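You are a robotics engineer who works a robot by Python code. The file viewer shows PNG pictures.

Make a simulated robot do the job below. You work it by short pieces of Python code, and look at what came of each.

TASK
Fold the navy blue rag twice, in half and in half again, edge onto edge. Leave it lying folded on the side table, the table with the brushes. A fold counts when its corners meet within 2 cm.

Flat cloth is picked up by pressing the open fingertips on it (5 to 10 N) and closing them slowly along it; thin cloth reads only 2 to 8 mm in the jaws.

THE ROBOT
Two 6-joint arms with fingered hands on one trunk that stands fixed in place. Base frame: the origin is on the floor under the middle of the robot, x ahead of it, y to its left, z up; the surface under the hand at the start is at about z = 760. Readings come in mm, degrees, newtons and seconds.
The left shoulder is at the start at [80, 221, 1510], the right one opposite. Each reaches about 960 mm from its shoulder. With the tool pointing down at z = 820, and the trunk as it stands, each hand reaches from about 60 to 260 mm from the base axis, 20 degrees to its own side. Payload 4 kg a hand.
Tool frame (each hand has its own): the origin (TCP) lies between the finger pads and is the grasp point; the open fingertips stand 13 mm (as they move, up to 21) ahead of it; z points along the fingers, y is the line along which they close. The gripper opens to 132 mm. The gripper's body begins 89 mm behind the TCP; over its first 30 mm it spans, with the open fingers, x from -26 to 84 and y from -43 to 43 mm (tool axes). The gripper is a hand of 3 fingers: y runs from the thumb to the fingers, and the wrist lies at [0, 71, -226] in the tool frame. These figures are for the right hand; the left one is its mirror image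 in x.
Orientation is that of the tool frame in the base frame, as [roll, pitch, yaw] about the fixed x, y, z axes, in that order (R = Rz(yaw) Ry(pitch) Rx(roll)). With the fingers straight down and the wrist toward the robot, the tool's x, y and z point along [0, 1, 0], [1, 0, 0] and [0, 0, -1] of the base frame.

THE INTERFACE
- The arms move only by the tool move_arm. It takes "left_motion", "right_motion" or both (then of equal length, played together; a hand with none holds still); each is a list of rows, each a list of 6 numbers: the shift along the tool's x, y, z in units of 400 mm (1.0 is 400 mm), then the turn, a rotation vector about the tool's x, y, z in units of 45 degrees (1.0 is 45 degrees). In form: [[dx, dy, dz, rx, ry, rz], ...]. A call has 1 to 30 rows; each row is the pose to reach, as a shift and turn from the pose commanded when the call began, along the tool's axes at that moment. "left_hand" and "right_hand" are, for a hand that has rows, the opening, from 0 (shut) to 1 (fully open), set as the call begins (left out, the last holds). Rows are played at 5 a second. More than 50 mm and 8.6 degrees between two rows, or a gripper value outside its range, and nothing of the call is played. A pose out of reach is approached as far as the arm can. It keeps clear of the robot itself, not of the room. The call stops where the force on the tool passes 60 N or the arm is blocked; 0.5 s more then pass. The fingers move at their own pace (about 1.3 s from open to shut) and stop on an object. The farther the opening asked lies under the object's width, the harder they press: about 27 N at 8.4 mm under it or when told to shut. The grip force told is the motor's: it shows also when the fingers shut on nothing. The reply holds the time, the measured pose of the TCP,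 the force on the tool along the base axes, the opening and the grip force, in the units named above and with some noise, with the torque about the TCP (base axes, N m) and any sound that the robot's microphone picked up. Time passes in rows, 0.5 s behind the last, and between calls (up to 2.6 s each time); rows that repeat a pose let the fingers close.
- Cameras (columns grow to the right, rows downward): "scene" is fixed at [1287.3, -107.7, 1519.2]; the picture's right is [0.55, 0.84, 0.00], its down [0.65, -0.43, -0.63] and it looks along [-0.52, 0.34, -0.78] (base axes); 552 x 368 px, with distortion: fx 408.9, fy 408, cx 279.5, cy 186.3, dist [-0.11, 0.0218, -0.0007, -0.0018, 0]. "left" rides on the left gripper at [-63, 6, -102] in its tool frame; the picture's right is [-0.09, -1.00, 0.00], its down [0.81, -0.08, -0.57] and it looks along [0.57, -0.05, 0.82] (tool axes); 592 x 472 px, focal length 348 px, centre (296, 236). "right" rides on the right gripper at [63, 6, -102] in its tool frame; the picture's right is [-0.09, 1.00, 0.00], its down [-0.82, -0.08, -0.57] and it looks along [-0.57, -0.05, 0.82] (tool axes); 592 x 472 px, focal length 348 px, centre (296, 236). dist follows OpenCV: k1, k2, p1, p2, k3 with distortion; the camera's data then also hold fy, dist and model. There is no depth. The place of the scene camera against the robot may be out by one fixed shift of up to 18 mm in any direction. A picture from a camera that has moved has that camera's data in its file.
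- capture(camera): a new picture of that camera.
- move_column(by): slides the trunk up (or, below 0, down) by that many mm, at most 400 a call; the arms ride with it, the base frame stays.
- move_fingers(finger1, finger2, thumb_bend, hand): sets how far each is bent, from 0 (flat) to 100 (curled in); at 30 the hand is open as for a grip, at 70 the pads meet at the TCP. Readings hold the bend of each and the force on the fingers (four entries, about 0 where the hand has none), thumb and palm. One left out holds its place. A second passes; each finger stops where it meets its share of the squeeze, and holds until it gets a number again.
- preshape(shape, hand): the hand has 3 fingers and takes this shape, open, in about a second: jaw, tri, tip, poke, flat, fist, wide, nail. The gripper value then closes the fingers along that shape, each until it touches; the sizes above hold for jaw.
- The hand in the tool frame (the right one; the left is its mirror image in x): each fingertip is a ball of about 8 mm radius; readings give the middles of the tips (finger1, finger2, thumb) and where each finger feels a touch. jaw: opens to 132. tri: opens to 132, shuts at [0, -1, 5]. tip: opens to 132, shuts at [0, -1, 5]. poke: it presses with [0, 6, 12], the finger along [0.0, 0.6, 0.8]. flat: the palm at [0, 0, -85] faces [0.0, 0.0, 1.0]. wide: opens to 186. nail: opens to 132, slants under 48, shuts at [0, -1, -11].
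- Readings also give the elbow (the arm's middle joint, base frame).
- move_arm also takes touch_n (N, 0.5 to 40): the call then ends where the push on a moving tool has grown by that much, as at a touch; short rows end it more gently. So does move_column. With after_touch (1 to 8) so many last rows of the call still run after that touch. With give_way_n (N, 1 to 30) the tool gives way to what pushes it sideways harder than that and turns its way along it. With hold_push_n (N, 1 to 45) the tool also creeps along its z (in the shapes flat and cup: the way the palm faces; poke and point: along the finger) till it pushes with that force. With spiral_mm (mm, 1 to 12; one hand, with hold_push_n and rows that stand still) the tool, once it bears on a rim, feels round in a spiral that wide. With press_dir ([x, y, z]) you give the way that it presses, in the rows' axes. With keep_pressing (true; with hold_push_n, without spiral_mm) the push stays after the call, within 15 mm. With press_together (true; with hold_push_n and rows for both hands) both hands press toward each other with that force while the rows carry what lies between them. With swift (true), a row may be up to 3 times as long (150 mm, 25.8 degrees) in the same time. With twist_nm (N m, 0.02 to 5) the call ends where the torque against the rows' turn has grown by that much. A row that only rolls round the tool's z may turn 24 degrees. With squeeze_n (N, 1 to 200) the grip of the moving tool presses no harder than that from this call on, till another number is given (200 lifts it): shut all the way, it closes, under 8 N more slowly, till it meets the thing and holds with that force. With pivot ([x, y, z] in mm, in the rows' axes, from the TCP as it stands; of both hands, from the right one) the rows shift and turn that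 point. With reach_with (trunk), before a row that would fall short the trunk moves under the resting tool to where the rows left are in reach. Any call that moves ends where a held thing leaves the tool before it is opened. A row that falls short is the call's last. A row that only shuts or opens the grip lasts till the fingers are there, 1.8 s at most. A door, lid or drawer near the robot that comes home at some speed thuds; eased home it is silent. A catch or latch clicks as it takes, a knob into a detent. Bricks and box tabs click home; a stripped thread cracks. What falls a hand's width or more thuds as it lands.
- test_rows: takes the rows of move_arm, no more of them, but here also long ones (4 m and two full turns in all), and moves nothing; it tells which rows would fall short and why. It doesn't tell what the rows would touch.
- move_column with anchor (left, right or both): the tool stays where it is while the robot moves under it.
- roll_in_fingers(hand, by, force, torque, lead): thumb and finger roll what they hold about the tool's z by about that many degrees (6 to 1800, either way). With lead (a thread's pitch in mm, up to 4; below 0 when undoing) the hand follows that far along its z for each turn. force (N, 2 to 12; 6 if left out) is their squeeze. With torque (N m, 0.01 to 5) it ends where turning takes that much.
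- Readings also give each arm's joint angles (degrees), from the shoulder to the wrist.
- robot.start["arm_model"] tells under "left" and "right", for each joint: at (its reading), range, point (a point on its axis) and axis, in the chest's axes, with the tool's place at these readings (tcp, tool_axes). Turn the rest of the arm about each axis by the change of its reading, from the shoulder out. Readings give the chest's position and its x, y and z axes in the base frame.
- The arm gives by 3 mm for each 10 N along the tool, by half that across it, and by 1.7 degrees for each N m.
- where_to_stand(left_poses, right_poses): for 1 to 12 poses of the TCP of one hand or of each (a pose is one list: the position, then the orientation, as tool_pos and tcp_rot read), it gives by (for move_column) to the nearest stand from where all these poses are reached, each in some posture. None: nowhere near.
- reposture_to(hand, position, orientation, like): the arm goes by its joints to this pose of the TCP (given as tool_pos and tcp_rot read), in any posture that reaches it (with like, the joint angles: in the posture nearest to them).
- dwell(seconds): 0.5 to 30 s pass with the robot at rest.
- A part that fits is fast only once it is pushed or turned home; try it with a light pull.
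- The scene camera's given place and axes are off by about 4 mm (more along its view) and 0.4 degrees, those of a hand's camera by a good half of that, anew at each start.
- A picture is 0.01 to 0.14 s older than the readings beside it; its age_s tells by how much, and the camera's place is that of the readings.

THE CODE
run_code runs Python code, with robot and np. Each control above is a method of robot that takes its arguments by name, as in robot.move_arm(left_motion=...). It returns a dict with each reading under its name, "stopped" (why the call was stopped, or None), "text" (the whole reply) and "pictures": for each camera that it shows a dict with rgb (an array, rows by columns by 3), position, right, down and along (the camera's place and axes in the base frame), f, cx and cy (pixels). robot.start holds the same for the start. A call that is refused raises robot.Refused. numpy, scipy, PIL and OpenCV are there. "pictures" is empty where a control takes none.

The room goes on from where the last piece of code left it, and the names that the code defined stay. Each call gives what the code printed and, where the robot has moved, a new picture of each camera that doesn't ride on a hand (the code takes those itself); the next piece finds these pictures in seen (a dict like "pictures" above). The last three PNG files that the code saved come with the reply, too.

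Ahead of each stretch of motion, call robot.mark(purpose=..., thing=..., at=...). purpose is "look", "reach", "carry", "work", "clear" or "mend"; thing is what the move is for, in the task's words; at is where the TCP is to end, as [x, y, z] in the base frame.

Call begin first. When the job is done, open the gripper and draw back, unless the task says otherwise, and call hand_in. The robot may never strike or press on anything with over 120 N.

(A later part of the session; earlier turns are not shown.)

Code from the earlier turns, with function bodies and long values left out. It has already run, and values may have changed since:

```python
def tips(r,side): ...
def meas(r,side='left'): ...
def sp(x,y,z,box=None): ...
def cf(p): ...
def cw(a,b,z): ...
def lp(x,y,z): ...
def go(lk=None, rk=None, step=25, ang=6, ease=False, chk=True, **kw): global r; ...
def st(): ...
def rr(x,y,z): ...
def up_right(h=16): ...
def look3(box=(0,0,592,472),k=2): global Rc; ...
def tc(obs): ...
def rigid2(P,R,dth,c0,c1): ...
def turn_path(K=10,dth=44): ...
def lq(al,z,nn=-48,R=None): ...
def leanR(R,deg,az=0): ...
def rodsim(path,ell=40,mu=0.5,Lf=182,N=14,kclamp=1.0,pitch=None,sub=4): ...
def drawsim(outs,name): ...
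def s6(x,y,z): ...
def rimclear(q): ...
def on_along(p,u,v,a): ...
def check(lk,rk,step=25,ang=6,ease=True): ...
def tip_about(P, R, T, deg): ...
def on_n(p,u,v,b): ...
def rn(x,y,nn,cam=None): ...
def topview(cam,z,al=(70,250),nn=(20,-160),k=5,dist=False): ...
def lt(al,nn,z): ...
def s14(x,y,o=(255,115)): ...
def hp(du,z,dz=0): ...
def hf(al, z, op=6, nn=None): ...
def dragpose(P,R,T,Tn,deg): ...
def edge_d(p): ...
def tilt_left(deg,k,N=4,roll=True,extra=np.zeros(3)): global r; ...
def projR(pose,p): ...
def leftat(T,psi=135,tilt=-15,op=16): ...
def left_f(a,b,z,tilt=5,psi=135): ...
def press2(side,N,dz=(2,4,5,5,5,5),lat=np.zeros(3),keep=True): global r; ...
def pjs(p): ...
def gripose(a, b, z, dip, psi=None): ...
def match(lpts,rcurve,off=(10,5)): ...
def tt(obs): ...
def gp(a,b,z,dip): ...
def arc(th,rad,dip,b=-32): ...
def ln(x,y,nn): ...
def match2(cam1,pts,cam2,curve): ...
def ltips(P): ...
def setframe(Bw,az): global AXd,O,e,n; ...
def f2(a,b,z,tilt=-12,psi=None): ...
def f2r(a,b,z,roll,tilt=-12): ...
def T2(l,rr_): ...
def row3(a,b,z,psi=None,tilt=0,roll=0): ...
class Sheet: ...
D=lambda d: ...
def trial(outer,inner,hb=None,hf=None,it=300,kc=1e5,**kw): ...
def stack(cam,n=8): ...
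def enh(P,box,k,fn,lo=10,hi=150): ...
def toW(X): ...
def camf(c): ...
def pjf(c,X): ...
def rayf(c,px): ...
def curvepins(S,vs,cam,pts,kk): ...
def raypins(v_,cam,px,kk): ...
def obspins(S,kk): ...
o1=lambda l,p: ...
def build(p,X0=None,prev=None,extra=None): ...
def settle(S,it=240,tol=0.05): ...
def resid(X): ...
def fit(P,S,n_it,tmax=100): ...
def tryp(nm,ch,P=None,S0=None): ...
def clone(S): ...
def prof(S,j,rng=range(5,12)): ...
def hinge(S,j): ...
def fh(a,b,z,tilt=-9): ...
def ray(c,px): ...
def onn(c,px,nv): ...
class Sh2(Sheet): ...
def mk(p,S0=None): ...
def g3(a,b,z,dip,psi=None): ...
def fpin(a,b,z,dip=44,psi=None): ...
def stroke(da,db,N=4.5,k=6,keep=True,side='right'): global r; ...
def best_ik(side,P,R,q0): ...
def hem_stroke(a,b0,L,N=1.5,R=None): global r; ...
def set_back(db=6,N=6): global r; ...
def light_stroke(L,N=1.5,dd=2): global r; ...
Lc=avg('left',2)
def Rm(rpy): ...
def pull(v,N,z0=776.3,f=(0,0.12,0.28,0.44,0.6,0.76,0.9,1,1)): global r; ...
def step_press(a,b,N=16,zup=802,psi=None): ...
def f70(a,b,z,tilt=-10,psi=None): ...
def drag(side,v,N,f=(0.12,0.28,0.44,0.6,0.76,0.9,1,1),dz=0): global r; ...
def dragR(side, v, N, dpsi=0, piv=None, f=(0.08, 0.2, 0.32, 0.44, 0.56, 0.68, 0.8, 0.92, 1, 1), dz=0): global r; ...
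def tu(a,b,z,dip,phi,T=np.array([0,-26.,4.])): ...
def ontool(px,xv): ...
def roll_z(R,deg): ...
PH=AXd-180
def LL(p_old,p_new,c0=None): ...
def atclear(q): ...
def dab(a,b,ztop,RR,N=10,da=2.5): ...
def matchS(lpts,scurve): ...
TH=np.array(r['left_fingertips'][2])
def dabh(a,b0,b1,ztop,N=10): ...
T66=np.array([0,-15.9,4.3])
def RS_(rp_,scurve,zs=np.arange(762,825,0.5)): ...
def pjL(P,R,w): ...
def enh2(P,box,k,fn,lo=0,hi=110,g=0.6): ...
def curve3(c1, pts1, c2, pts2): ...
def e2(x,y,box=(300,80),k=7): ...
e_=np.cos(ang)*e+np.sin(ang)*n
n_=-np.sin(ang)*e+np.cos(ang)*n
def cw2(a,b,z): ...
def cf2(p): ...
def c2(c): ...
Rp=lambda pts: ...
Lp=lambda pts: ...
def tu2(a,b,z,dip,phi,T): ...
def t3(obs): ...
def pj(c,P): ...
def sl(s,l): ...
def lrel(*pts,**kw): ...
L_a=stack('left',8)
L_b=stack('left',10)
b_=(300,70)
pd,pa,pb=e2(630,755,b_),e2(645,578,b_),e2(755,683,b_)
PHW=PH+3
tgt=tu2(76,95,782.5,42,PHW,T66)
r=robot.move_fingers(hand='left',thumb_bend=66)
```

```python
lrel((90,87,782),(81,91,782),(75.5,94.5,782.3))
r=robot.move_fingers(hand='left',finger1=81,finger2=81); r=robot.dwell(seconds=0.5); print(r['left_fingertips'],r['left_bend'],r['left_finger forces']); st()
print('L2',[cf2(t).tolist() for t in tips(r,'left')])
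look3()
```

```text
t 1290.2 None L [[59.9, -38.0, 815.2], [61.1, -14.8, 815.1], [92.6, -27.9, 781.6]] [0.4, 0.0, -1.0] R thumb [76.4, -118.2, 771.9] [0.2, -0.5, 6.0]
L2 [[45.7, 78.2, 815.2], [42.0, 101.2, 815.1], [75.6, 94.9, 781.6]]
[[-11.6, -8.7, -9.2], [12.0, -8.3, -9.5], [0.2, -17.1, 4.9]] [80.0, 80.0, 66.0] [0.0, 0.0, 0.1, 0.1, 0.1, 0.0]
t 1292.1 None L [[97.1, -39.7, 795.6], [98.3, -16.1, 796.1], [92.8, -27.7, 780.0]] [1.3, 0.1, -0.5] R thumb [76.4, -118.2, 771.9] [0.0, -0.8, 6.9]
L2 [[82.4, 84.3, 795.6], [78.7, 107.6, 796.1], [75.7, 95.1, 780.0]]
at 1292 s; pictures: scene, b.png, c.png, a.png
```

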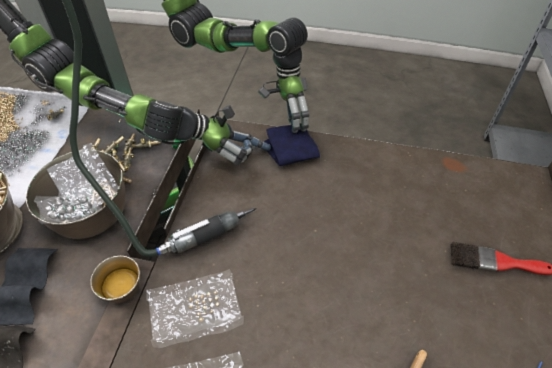

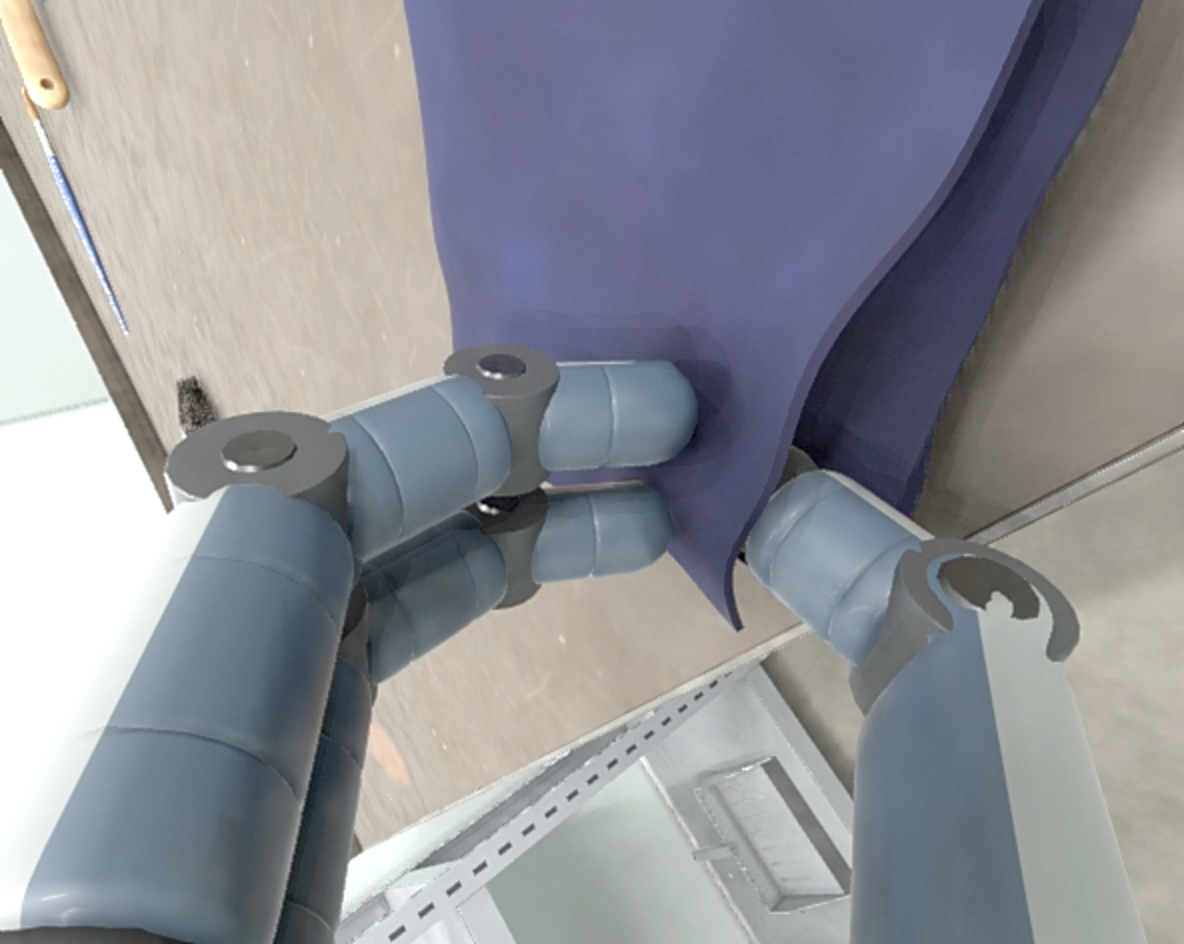

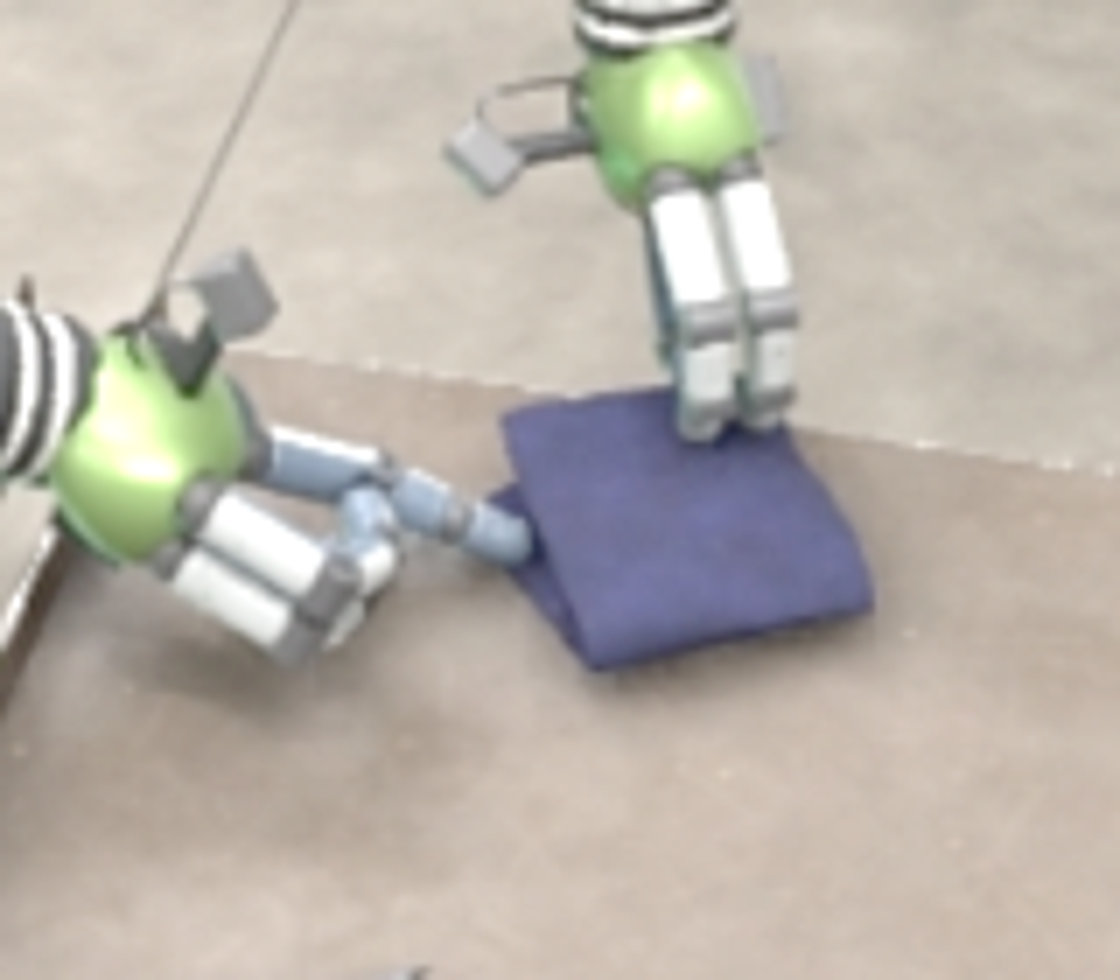

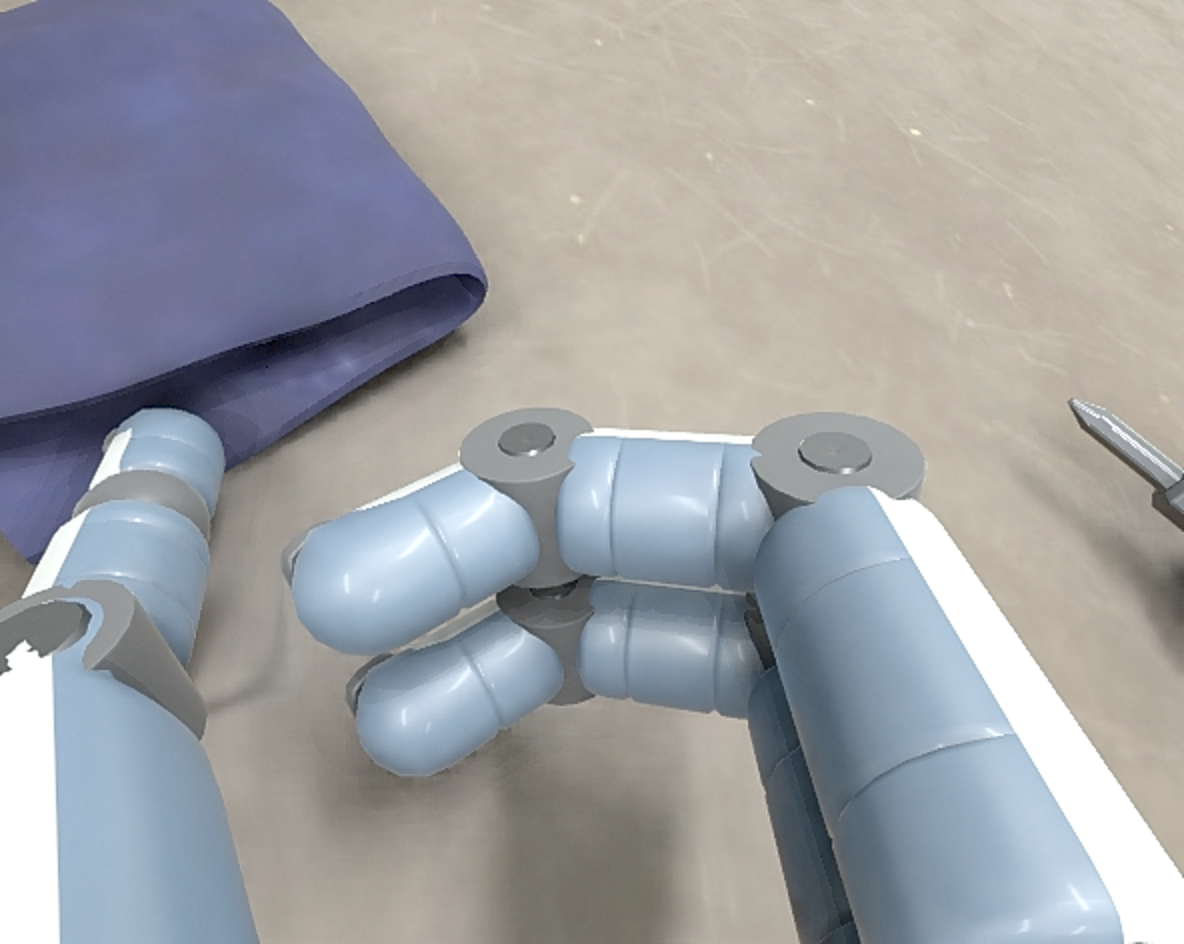

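```python
r=robot.move_fingers(hand='left',thumb_bend=69); r=robot.dwell(seconds=0.5); print(r['left_fingertips'],r['left_bend'],r['left_finger forces']); st()
print('L2',[cf2(t).tolist() for t in tips(r,'left')])
look3()
```

```text
[[-12.2, -7.2, -9.3], [12.0, -7.3, -7.4], [-0.2, -15.6, 6.2]] [80.0, 79.0, 68.0] [0.0, 0.0, 0.0, 0.0, 0.0, 0.0]
t 1293.4 None L [[96.2, -40.3, 796.8], [96.1, -16.0, 795.5], [90.9, -28.0, 780.2]] [-0.1, -0.1, 0.3] R thumb [76.4, -118.2, 771.9] [-0.2, 0.6, 7.1]
L2 [[81.6, 83.5, 796.8], [76.5, 107.2, 795.5], [73.8, 94.4, 780.2]]
at 1293 s; pictures: scene, b.png, c.png, a.png
```

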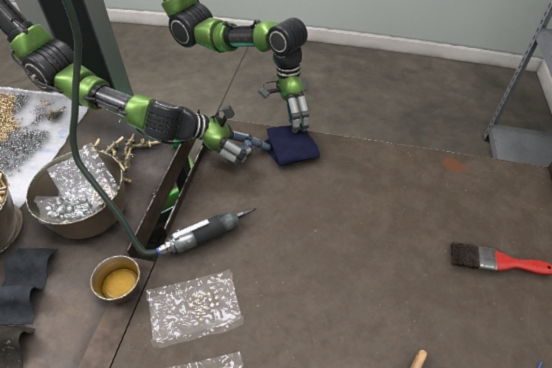

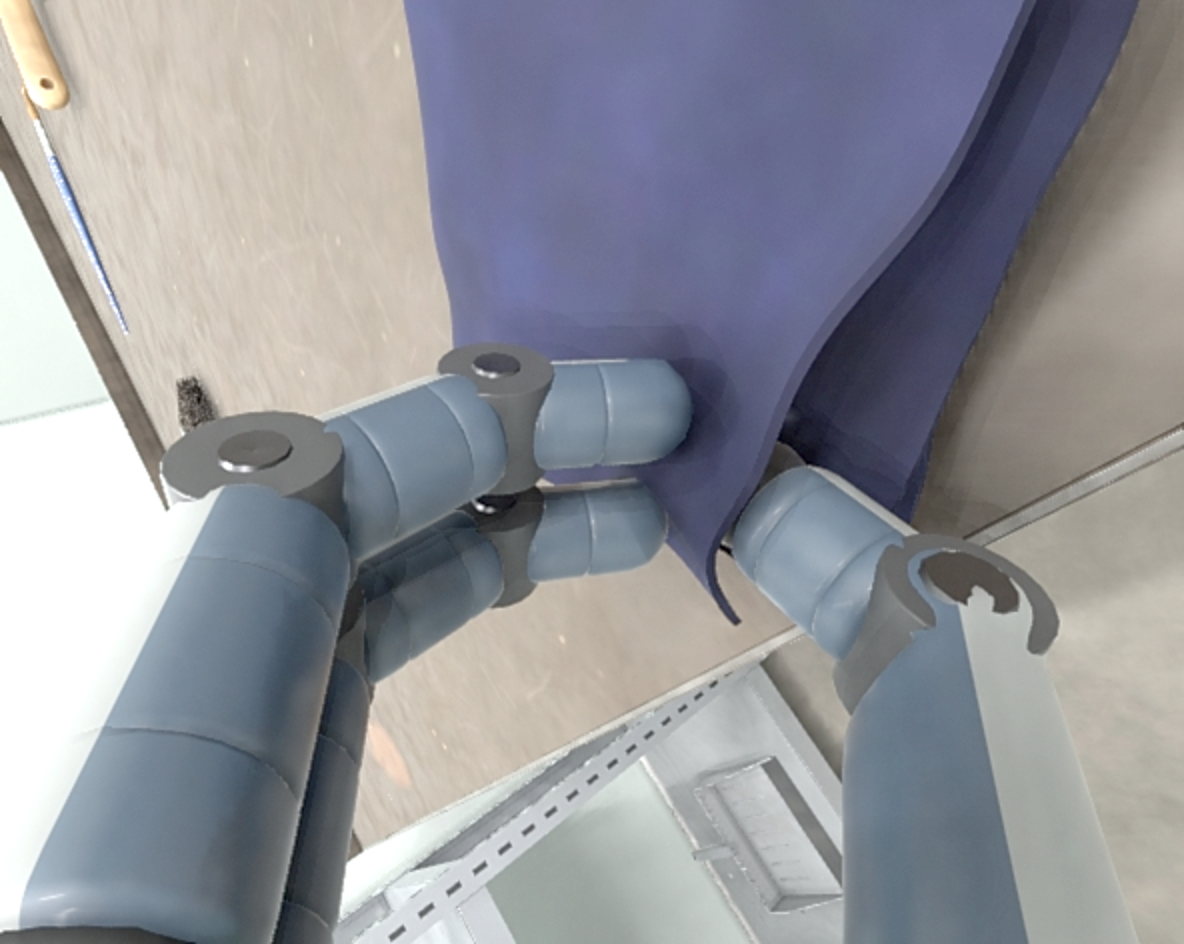

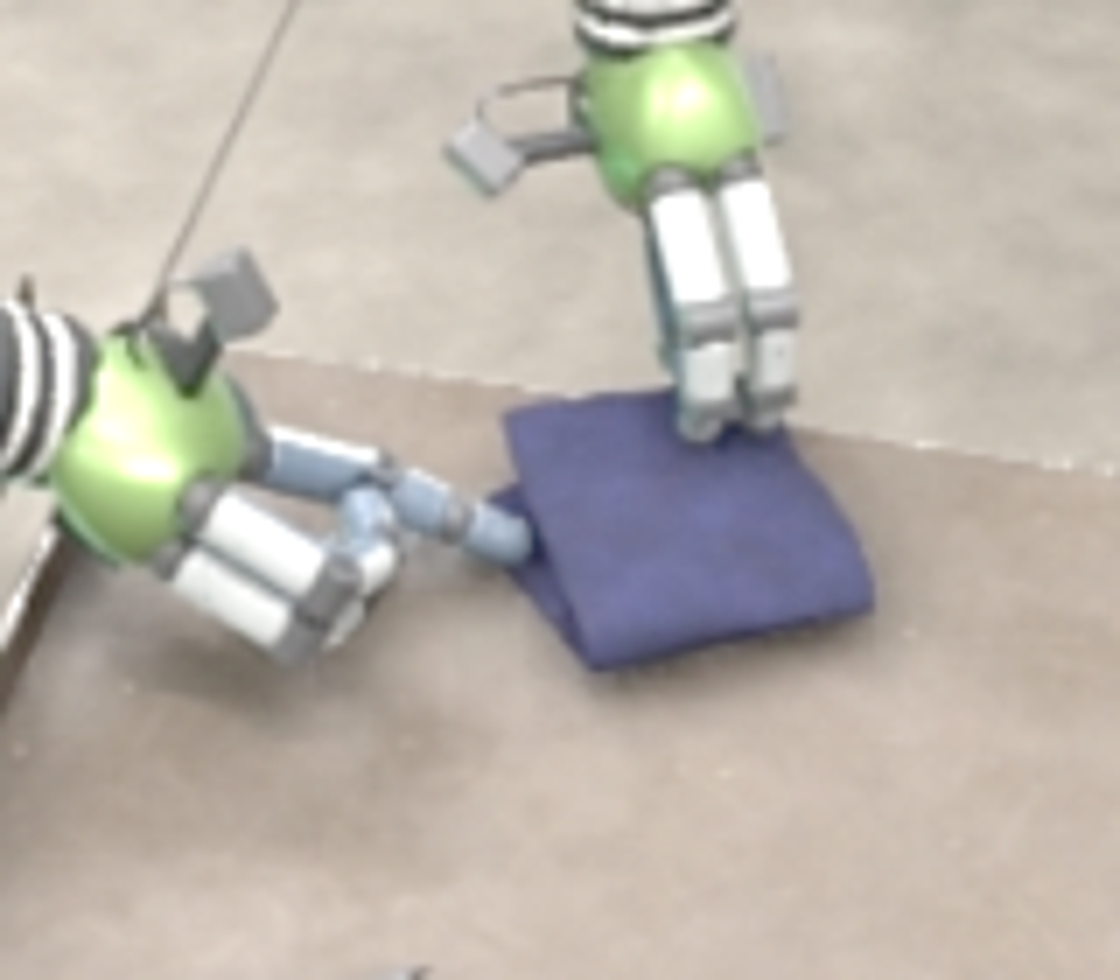

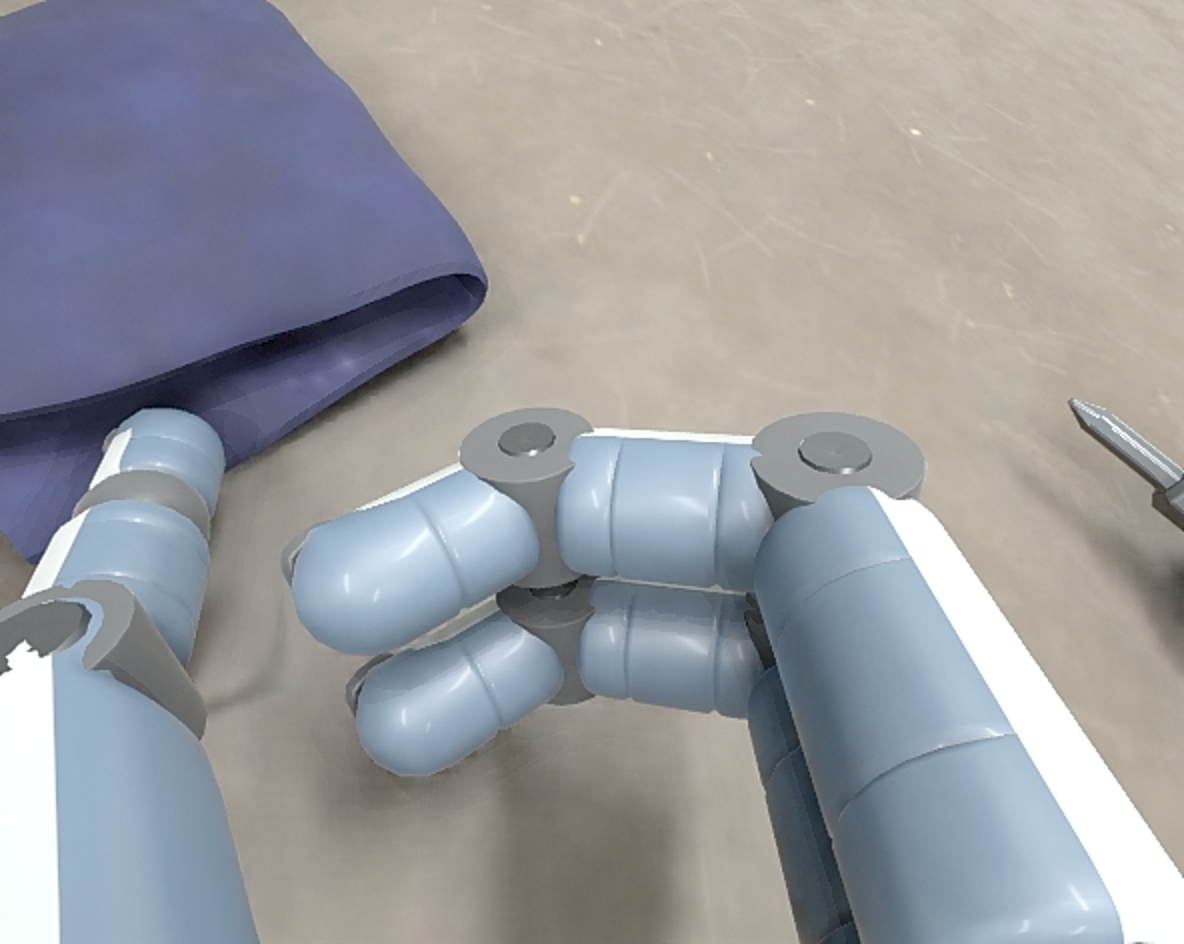

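```python
def state():
    print('Dedge',[c2(lp(x,y,773)).tolist() for x,y in DE])
print('before: A edge',[c2(lp(x,y,771)).tolist() for x,y in [(915,520),(927,480),(933,440)]],'D edge',[c2(lp(x,y,774)).tolist() for x,y in [(905,505),(918,465),(950,390),(1000,270)]])
print('F',c2(cf(sp(874,607,774))),'J',c2(cf(sp(600,668,772))),'NR',c2(cf(sp(502,414,790))))
T=cf2(tips(r,'left')[2])
robot.mark(purpose='work',thing='navy blue rag',at=(meas(r,'left')[0]+7*e_-12*n_).round().tolist())
lrel((T[0]+7,T[1]-12,783),step=3)
look3()
```

```text
before: A edge [[114.5, 100.2, 771.0], [114.8, 93.1, 771.0], [114.3, 86.8, 771.0]] D edge [[113.6, 96.6, 774.0], [114.1, 89.7, 774.0], [115.9, 77.7, 774.0], [118.2, 61.5, 774.0]]
F [-10.5 109.9 774. ] J [  6.1   9.8 772. ] NR [121.1  24.5 790. ]
t 1294.9 None L [[99.3, -53.7, 799.8], [99.2, -29.5, 798.5], [94.0, -41.4, 783.2]] [0.3, 0.1, 0.6] R thumb [76.5, -118.2, 771.9] [-0.4, -0.2, 6.6]
L2 [[87.4, 71.0, 799.8], [82.3, 94.7, 798.5], [79.7, 81.9, 783.2]]
at 1295 s; pictures: scene, b.png, c.png, a.png
```

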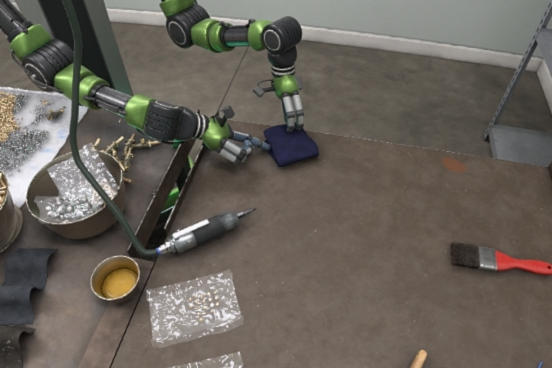

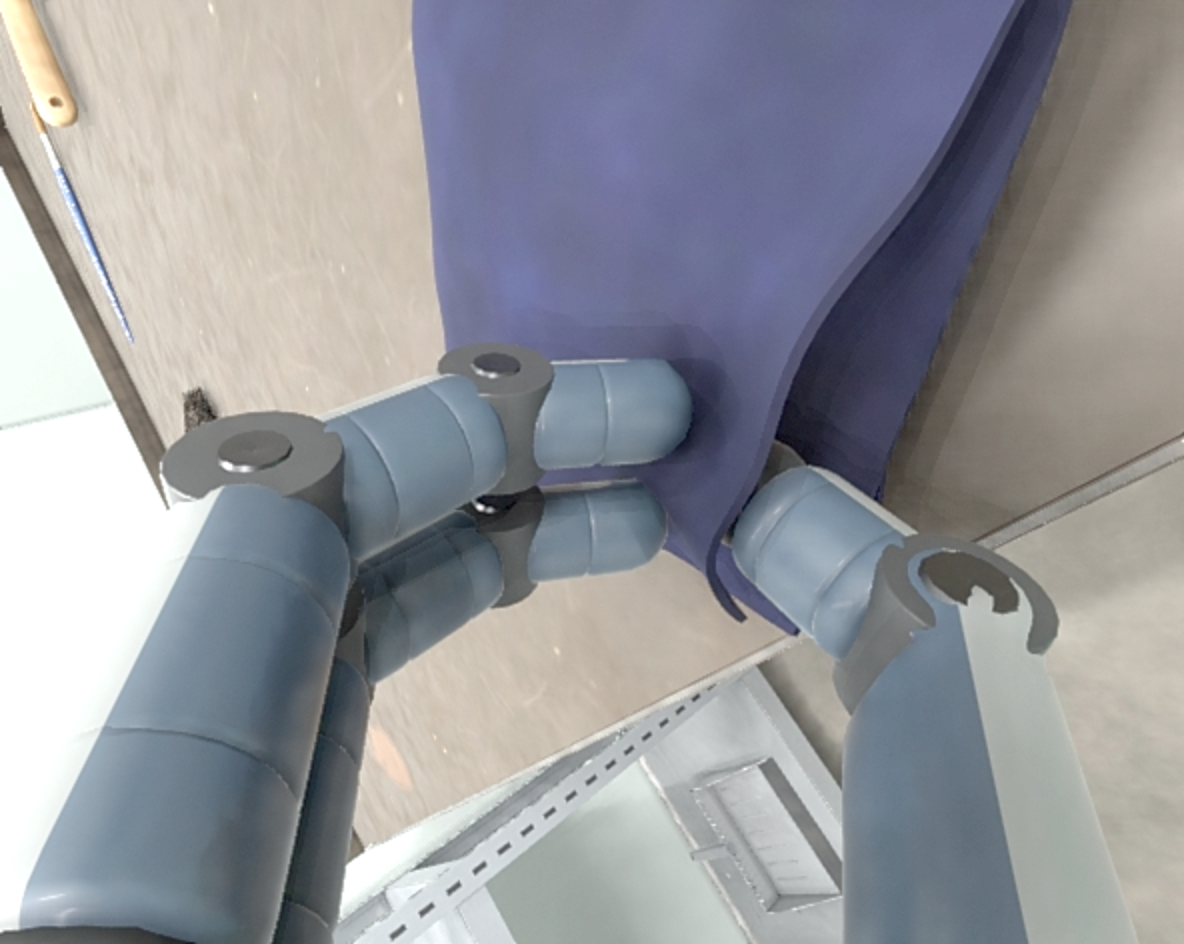

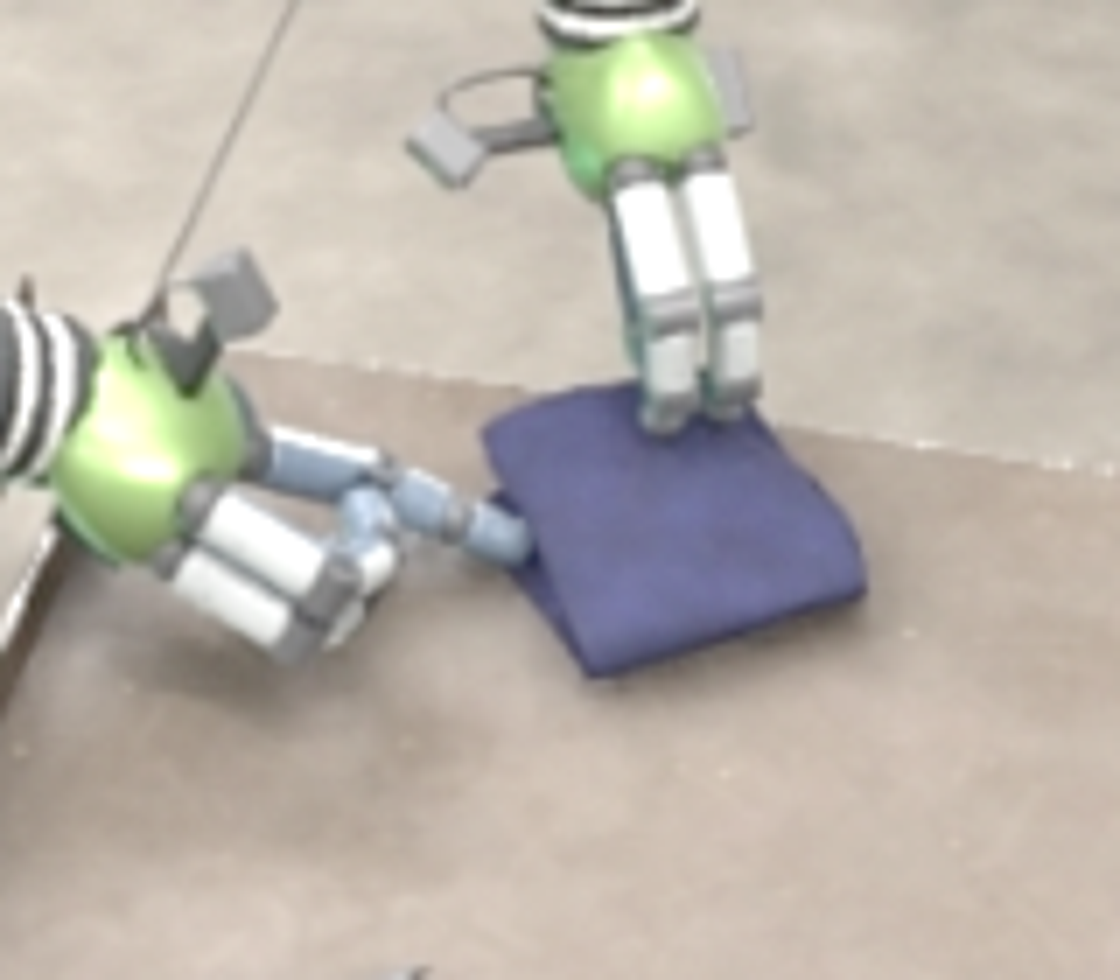

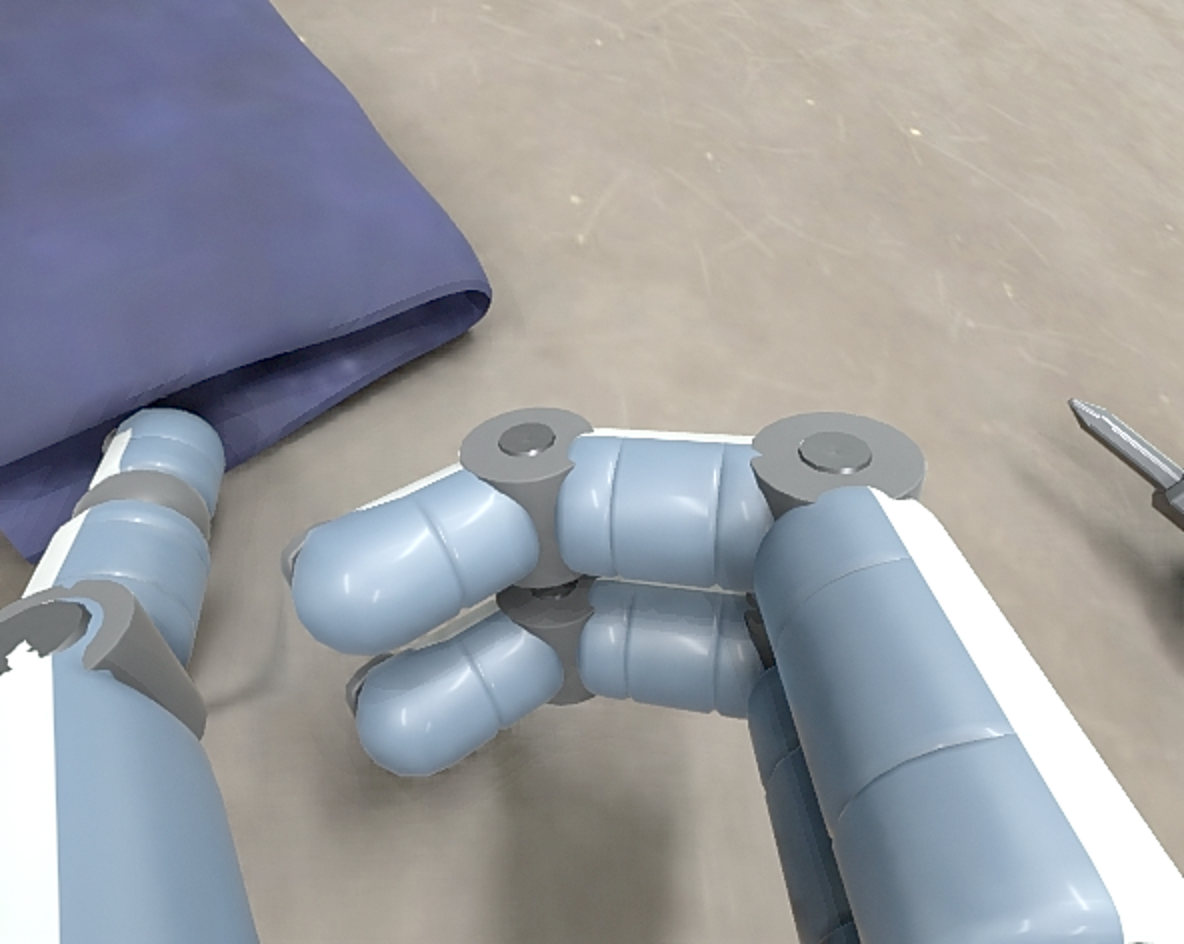

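```python
print('D tip',[c2(lp(795,632,z)).tolist() for z in (774,777,779)],'C tip',[c2(lp(745,618,z)).tolist() for z in (779,782,785)])
print('edge',[c2(lp(x,y,773)).tolist() for x,y in [(880,500),(888,450),(925,365),(975,245)]])
print('F',c2(cf(sp(867,592,774))),'J',c2(cf(sp(598,675,772))),'NR',c2(cf(sp(482,432,790))))
LS3=stack('left',8); enh2(LS3,(330,200,470,335),7,'a.png',hi=130)
```

```text
D tip [[104.2, 121.6, 774.0], [105.8, 118.9, 777.0], [106.8, 117.0, 779.0]] C tip [[96.0, 120.4, 779.0], [97.9, 117.5, 782.0], [99.8, 114.5, 785.0]]
edge [[114.5, 88.0, 773.0], [114.1, 79.2, 773.0], [116.8, 64.6, 773.0], [119.6, 47.6, 773.0]]
F [ -3.  111.2 774. ] J [  3.5   7.7 772. ] NR [115.6  13.8 790. ]
at 1295 s; pictures: a.png
```

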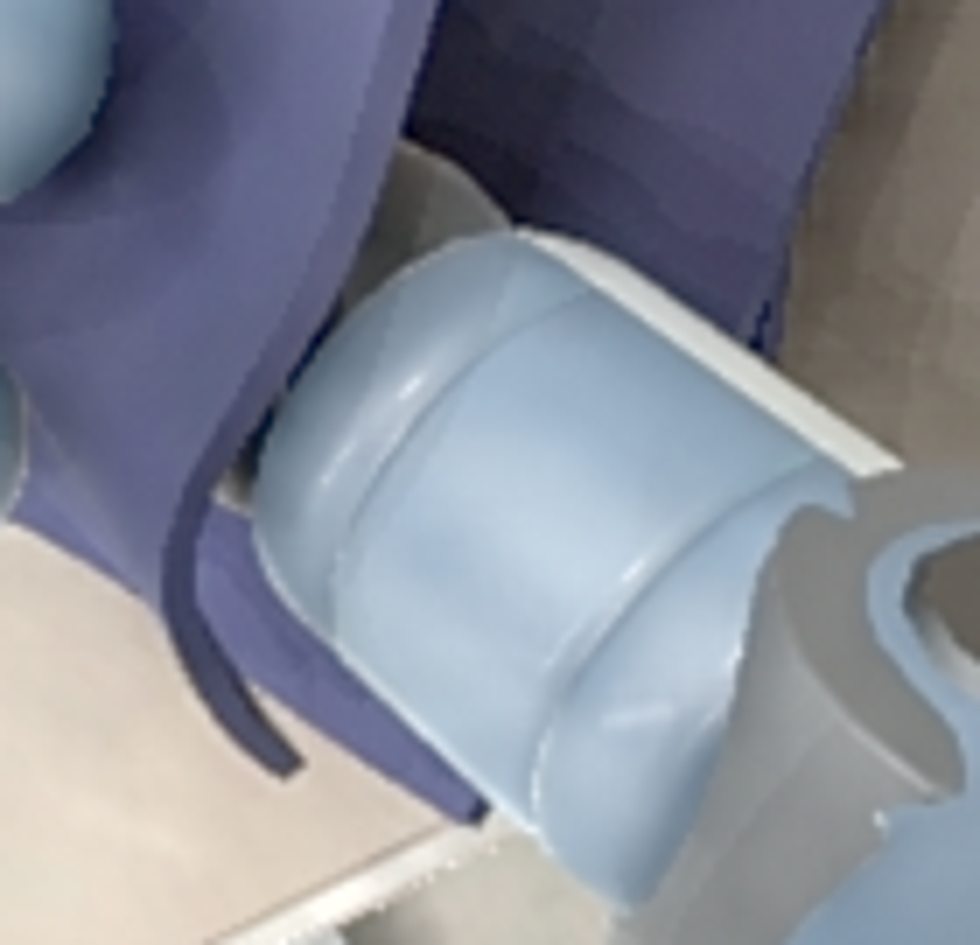

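```python
T=cf2(tips(r,'left')[2])
robot.mark(purpose='work',thing='navy blue rag',at=(meas(r,'left')[0]+8*e_).round().tolist())
lrel((T[0]+8,T[1]+0.5,783),step=2.5)
look3()
```

```text
t 1296.1 None L [[107.0, -54.0, 798.2], [106.9, -29.7, 796.9], [101.7, -41.6, 781.6]] [0.2, 0.0, -0.2] R thumb [76.5, -118.2, 771.9] [-0.2, -0.5, 6.1]
L2 [[95.0, 72.4, 798.2], [89.9, 96.1, 796.9], [87.2, 83.3, 781.6]]
at 1296 s; pictures: scene, b.png, c.png, a.png
```

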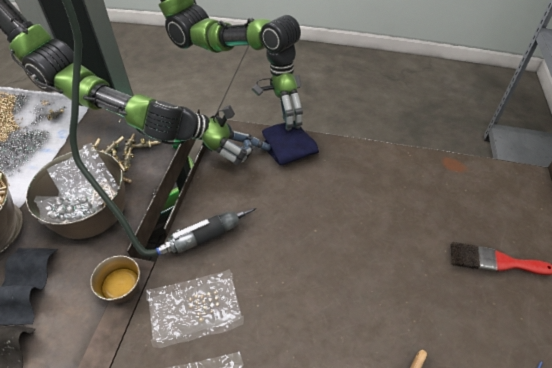

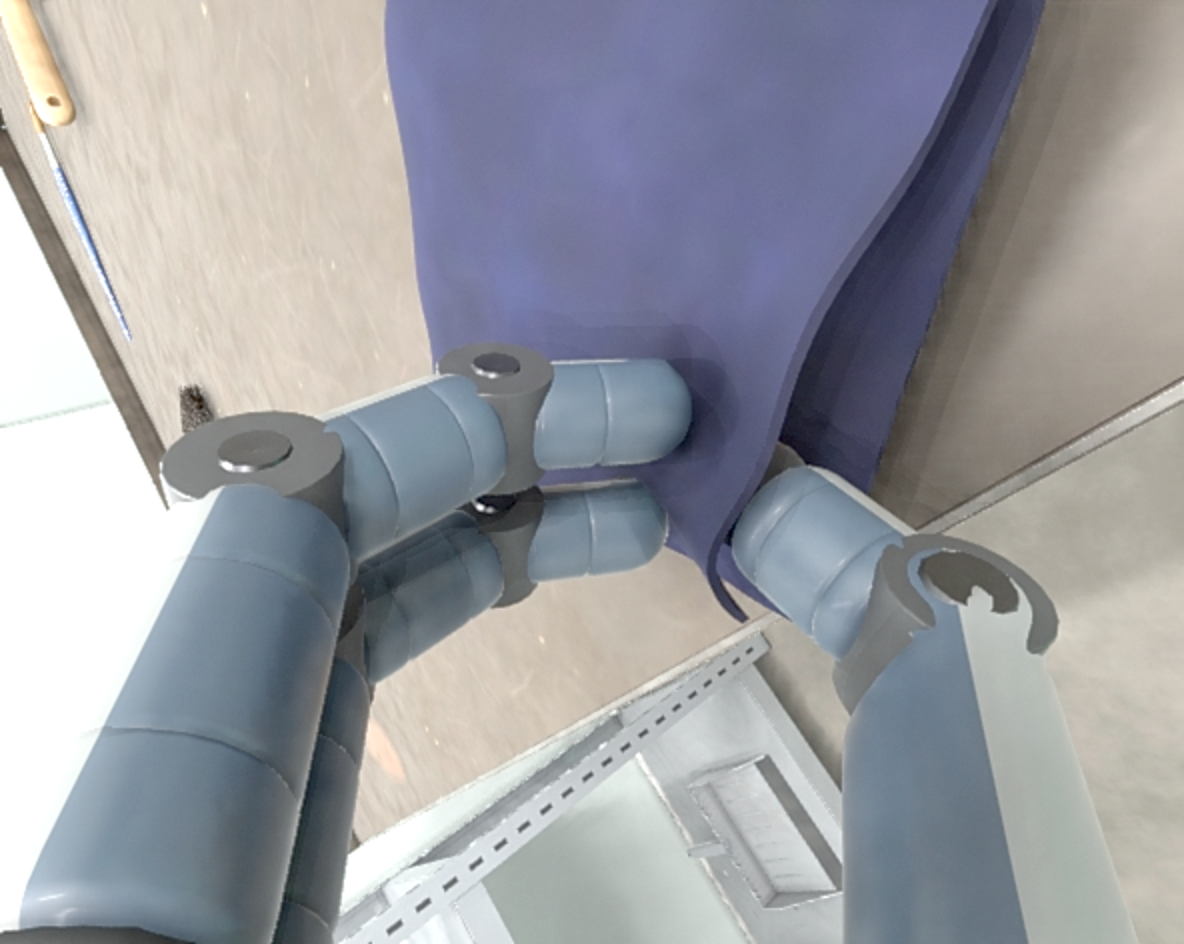

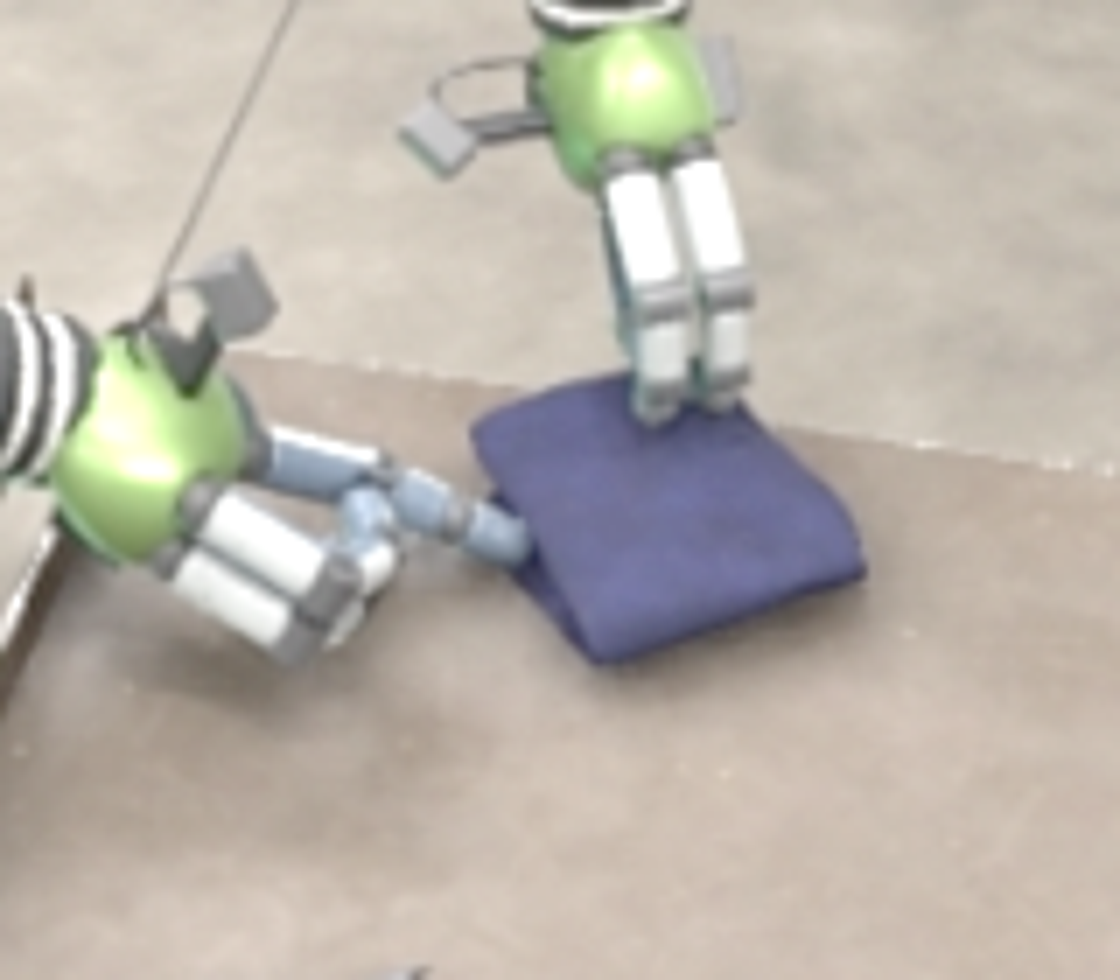

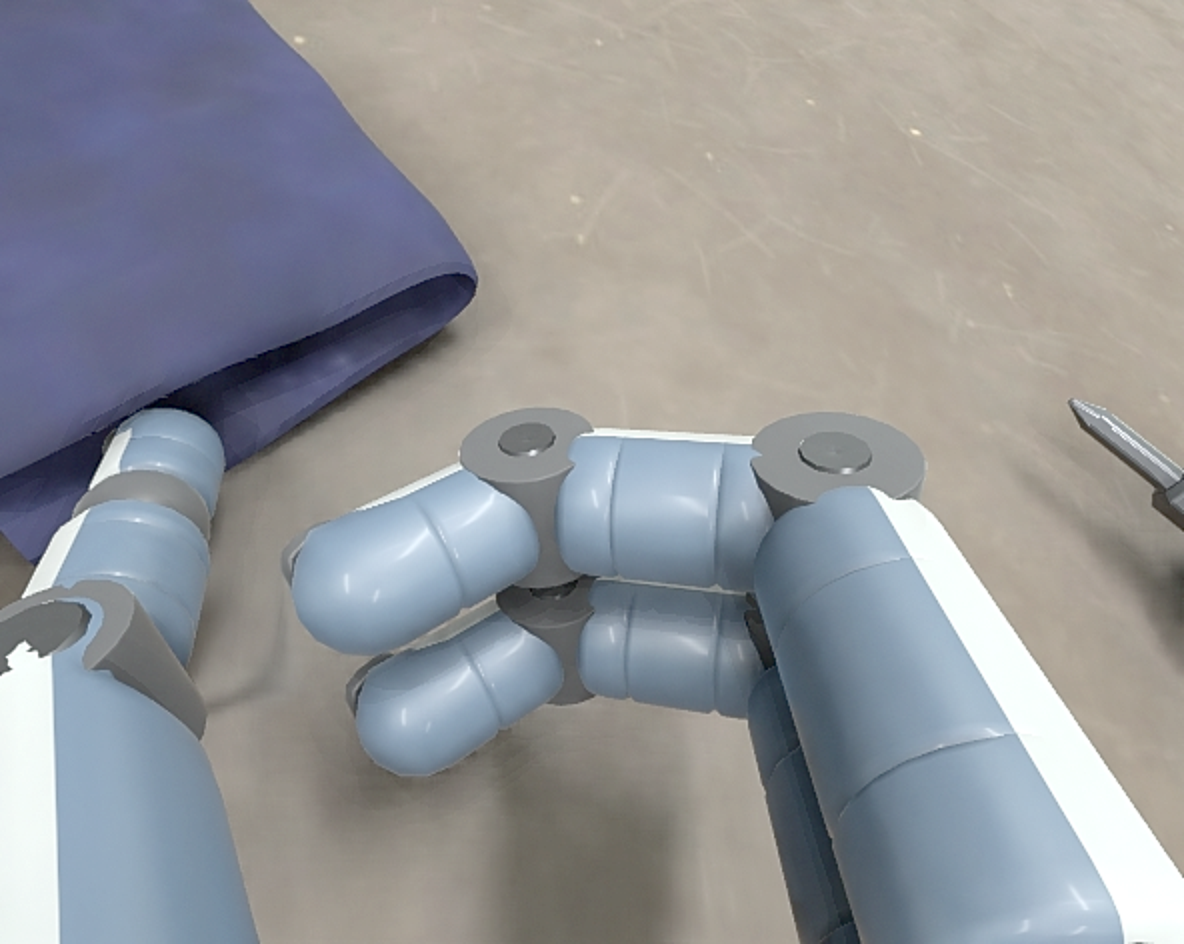

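```python
print('F',c2(cf(sp(866,574,774))),'J',c2(cf(sp(603,662,772))),'NR',c2(cf(sp(471,428,790))))
print('edge',[c2(lp(x,y,773)).tolist() for x,y in [(872,490),(890,420),(925,330),(975,195)]])
robot.mark(purpose='clear',thing='navy blue rag',at=tu2(135,80,808,42,PHW,T66)[0].round().tolist())
r=robot.move_fingers(hand='left',finger1=58,finger2=58); print(r['left_bend']); print('L2',[cf2(t).tolist() for t in tips(r,'left')])
look3()
```

```text
F [  4.9 115.3 774. ] J [  8.2  11.9 772. ] NR [119.1  11.  790. ]
edge [[120.8, 85.4, 773.0], [121.3, 73.0, 773.0], [123.5, 58.6, 773.0], [126.1, 40.8, 773.0]]
[60.0, 60.0, 69.0]
L2 [[63.2, 66.7, 812.3], [59.8, 91.1, 812.8], [85.6, 83.7, 786.0]]
at 1297 s; pictures: scene, b.png, c.png, a.png
```

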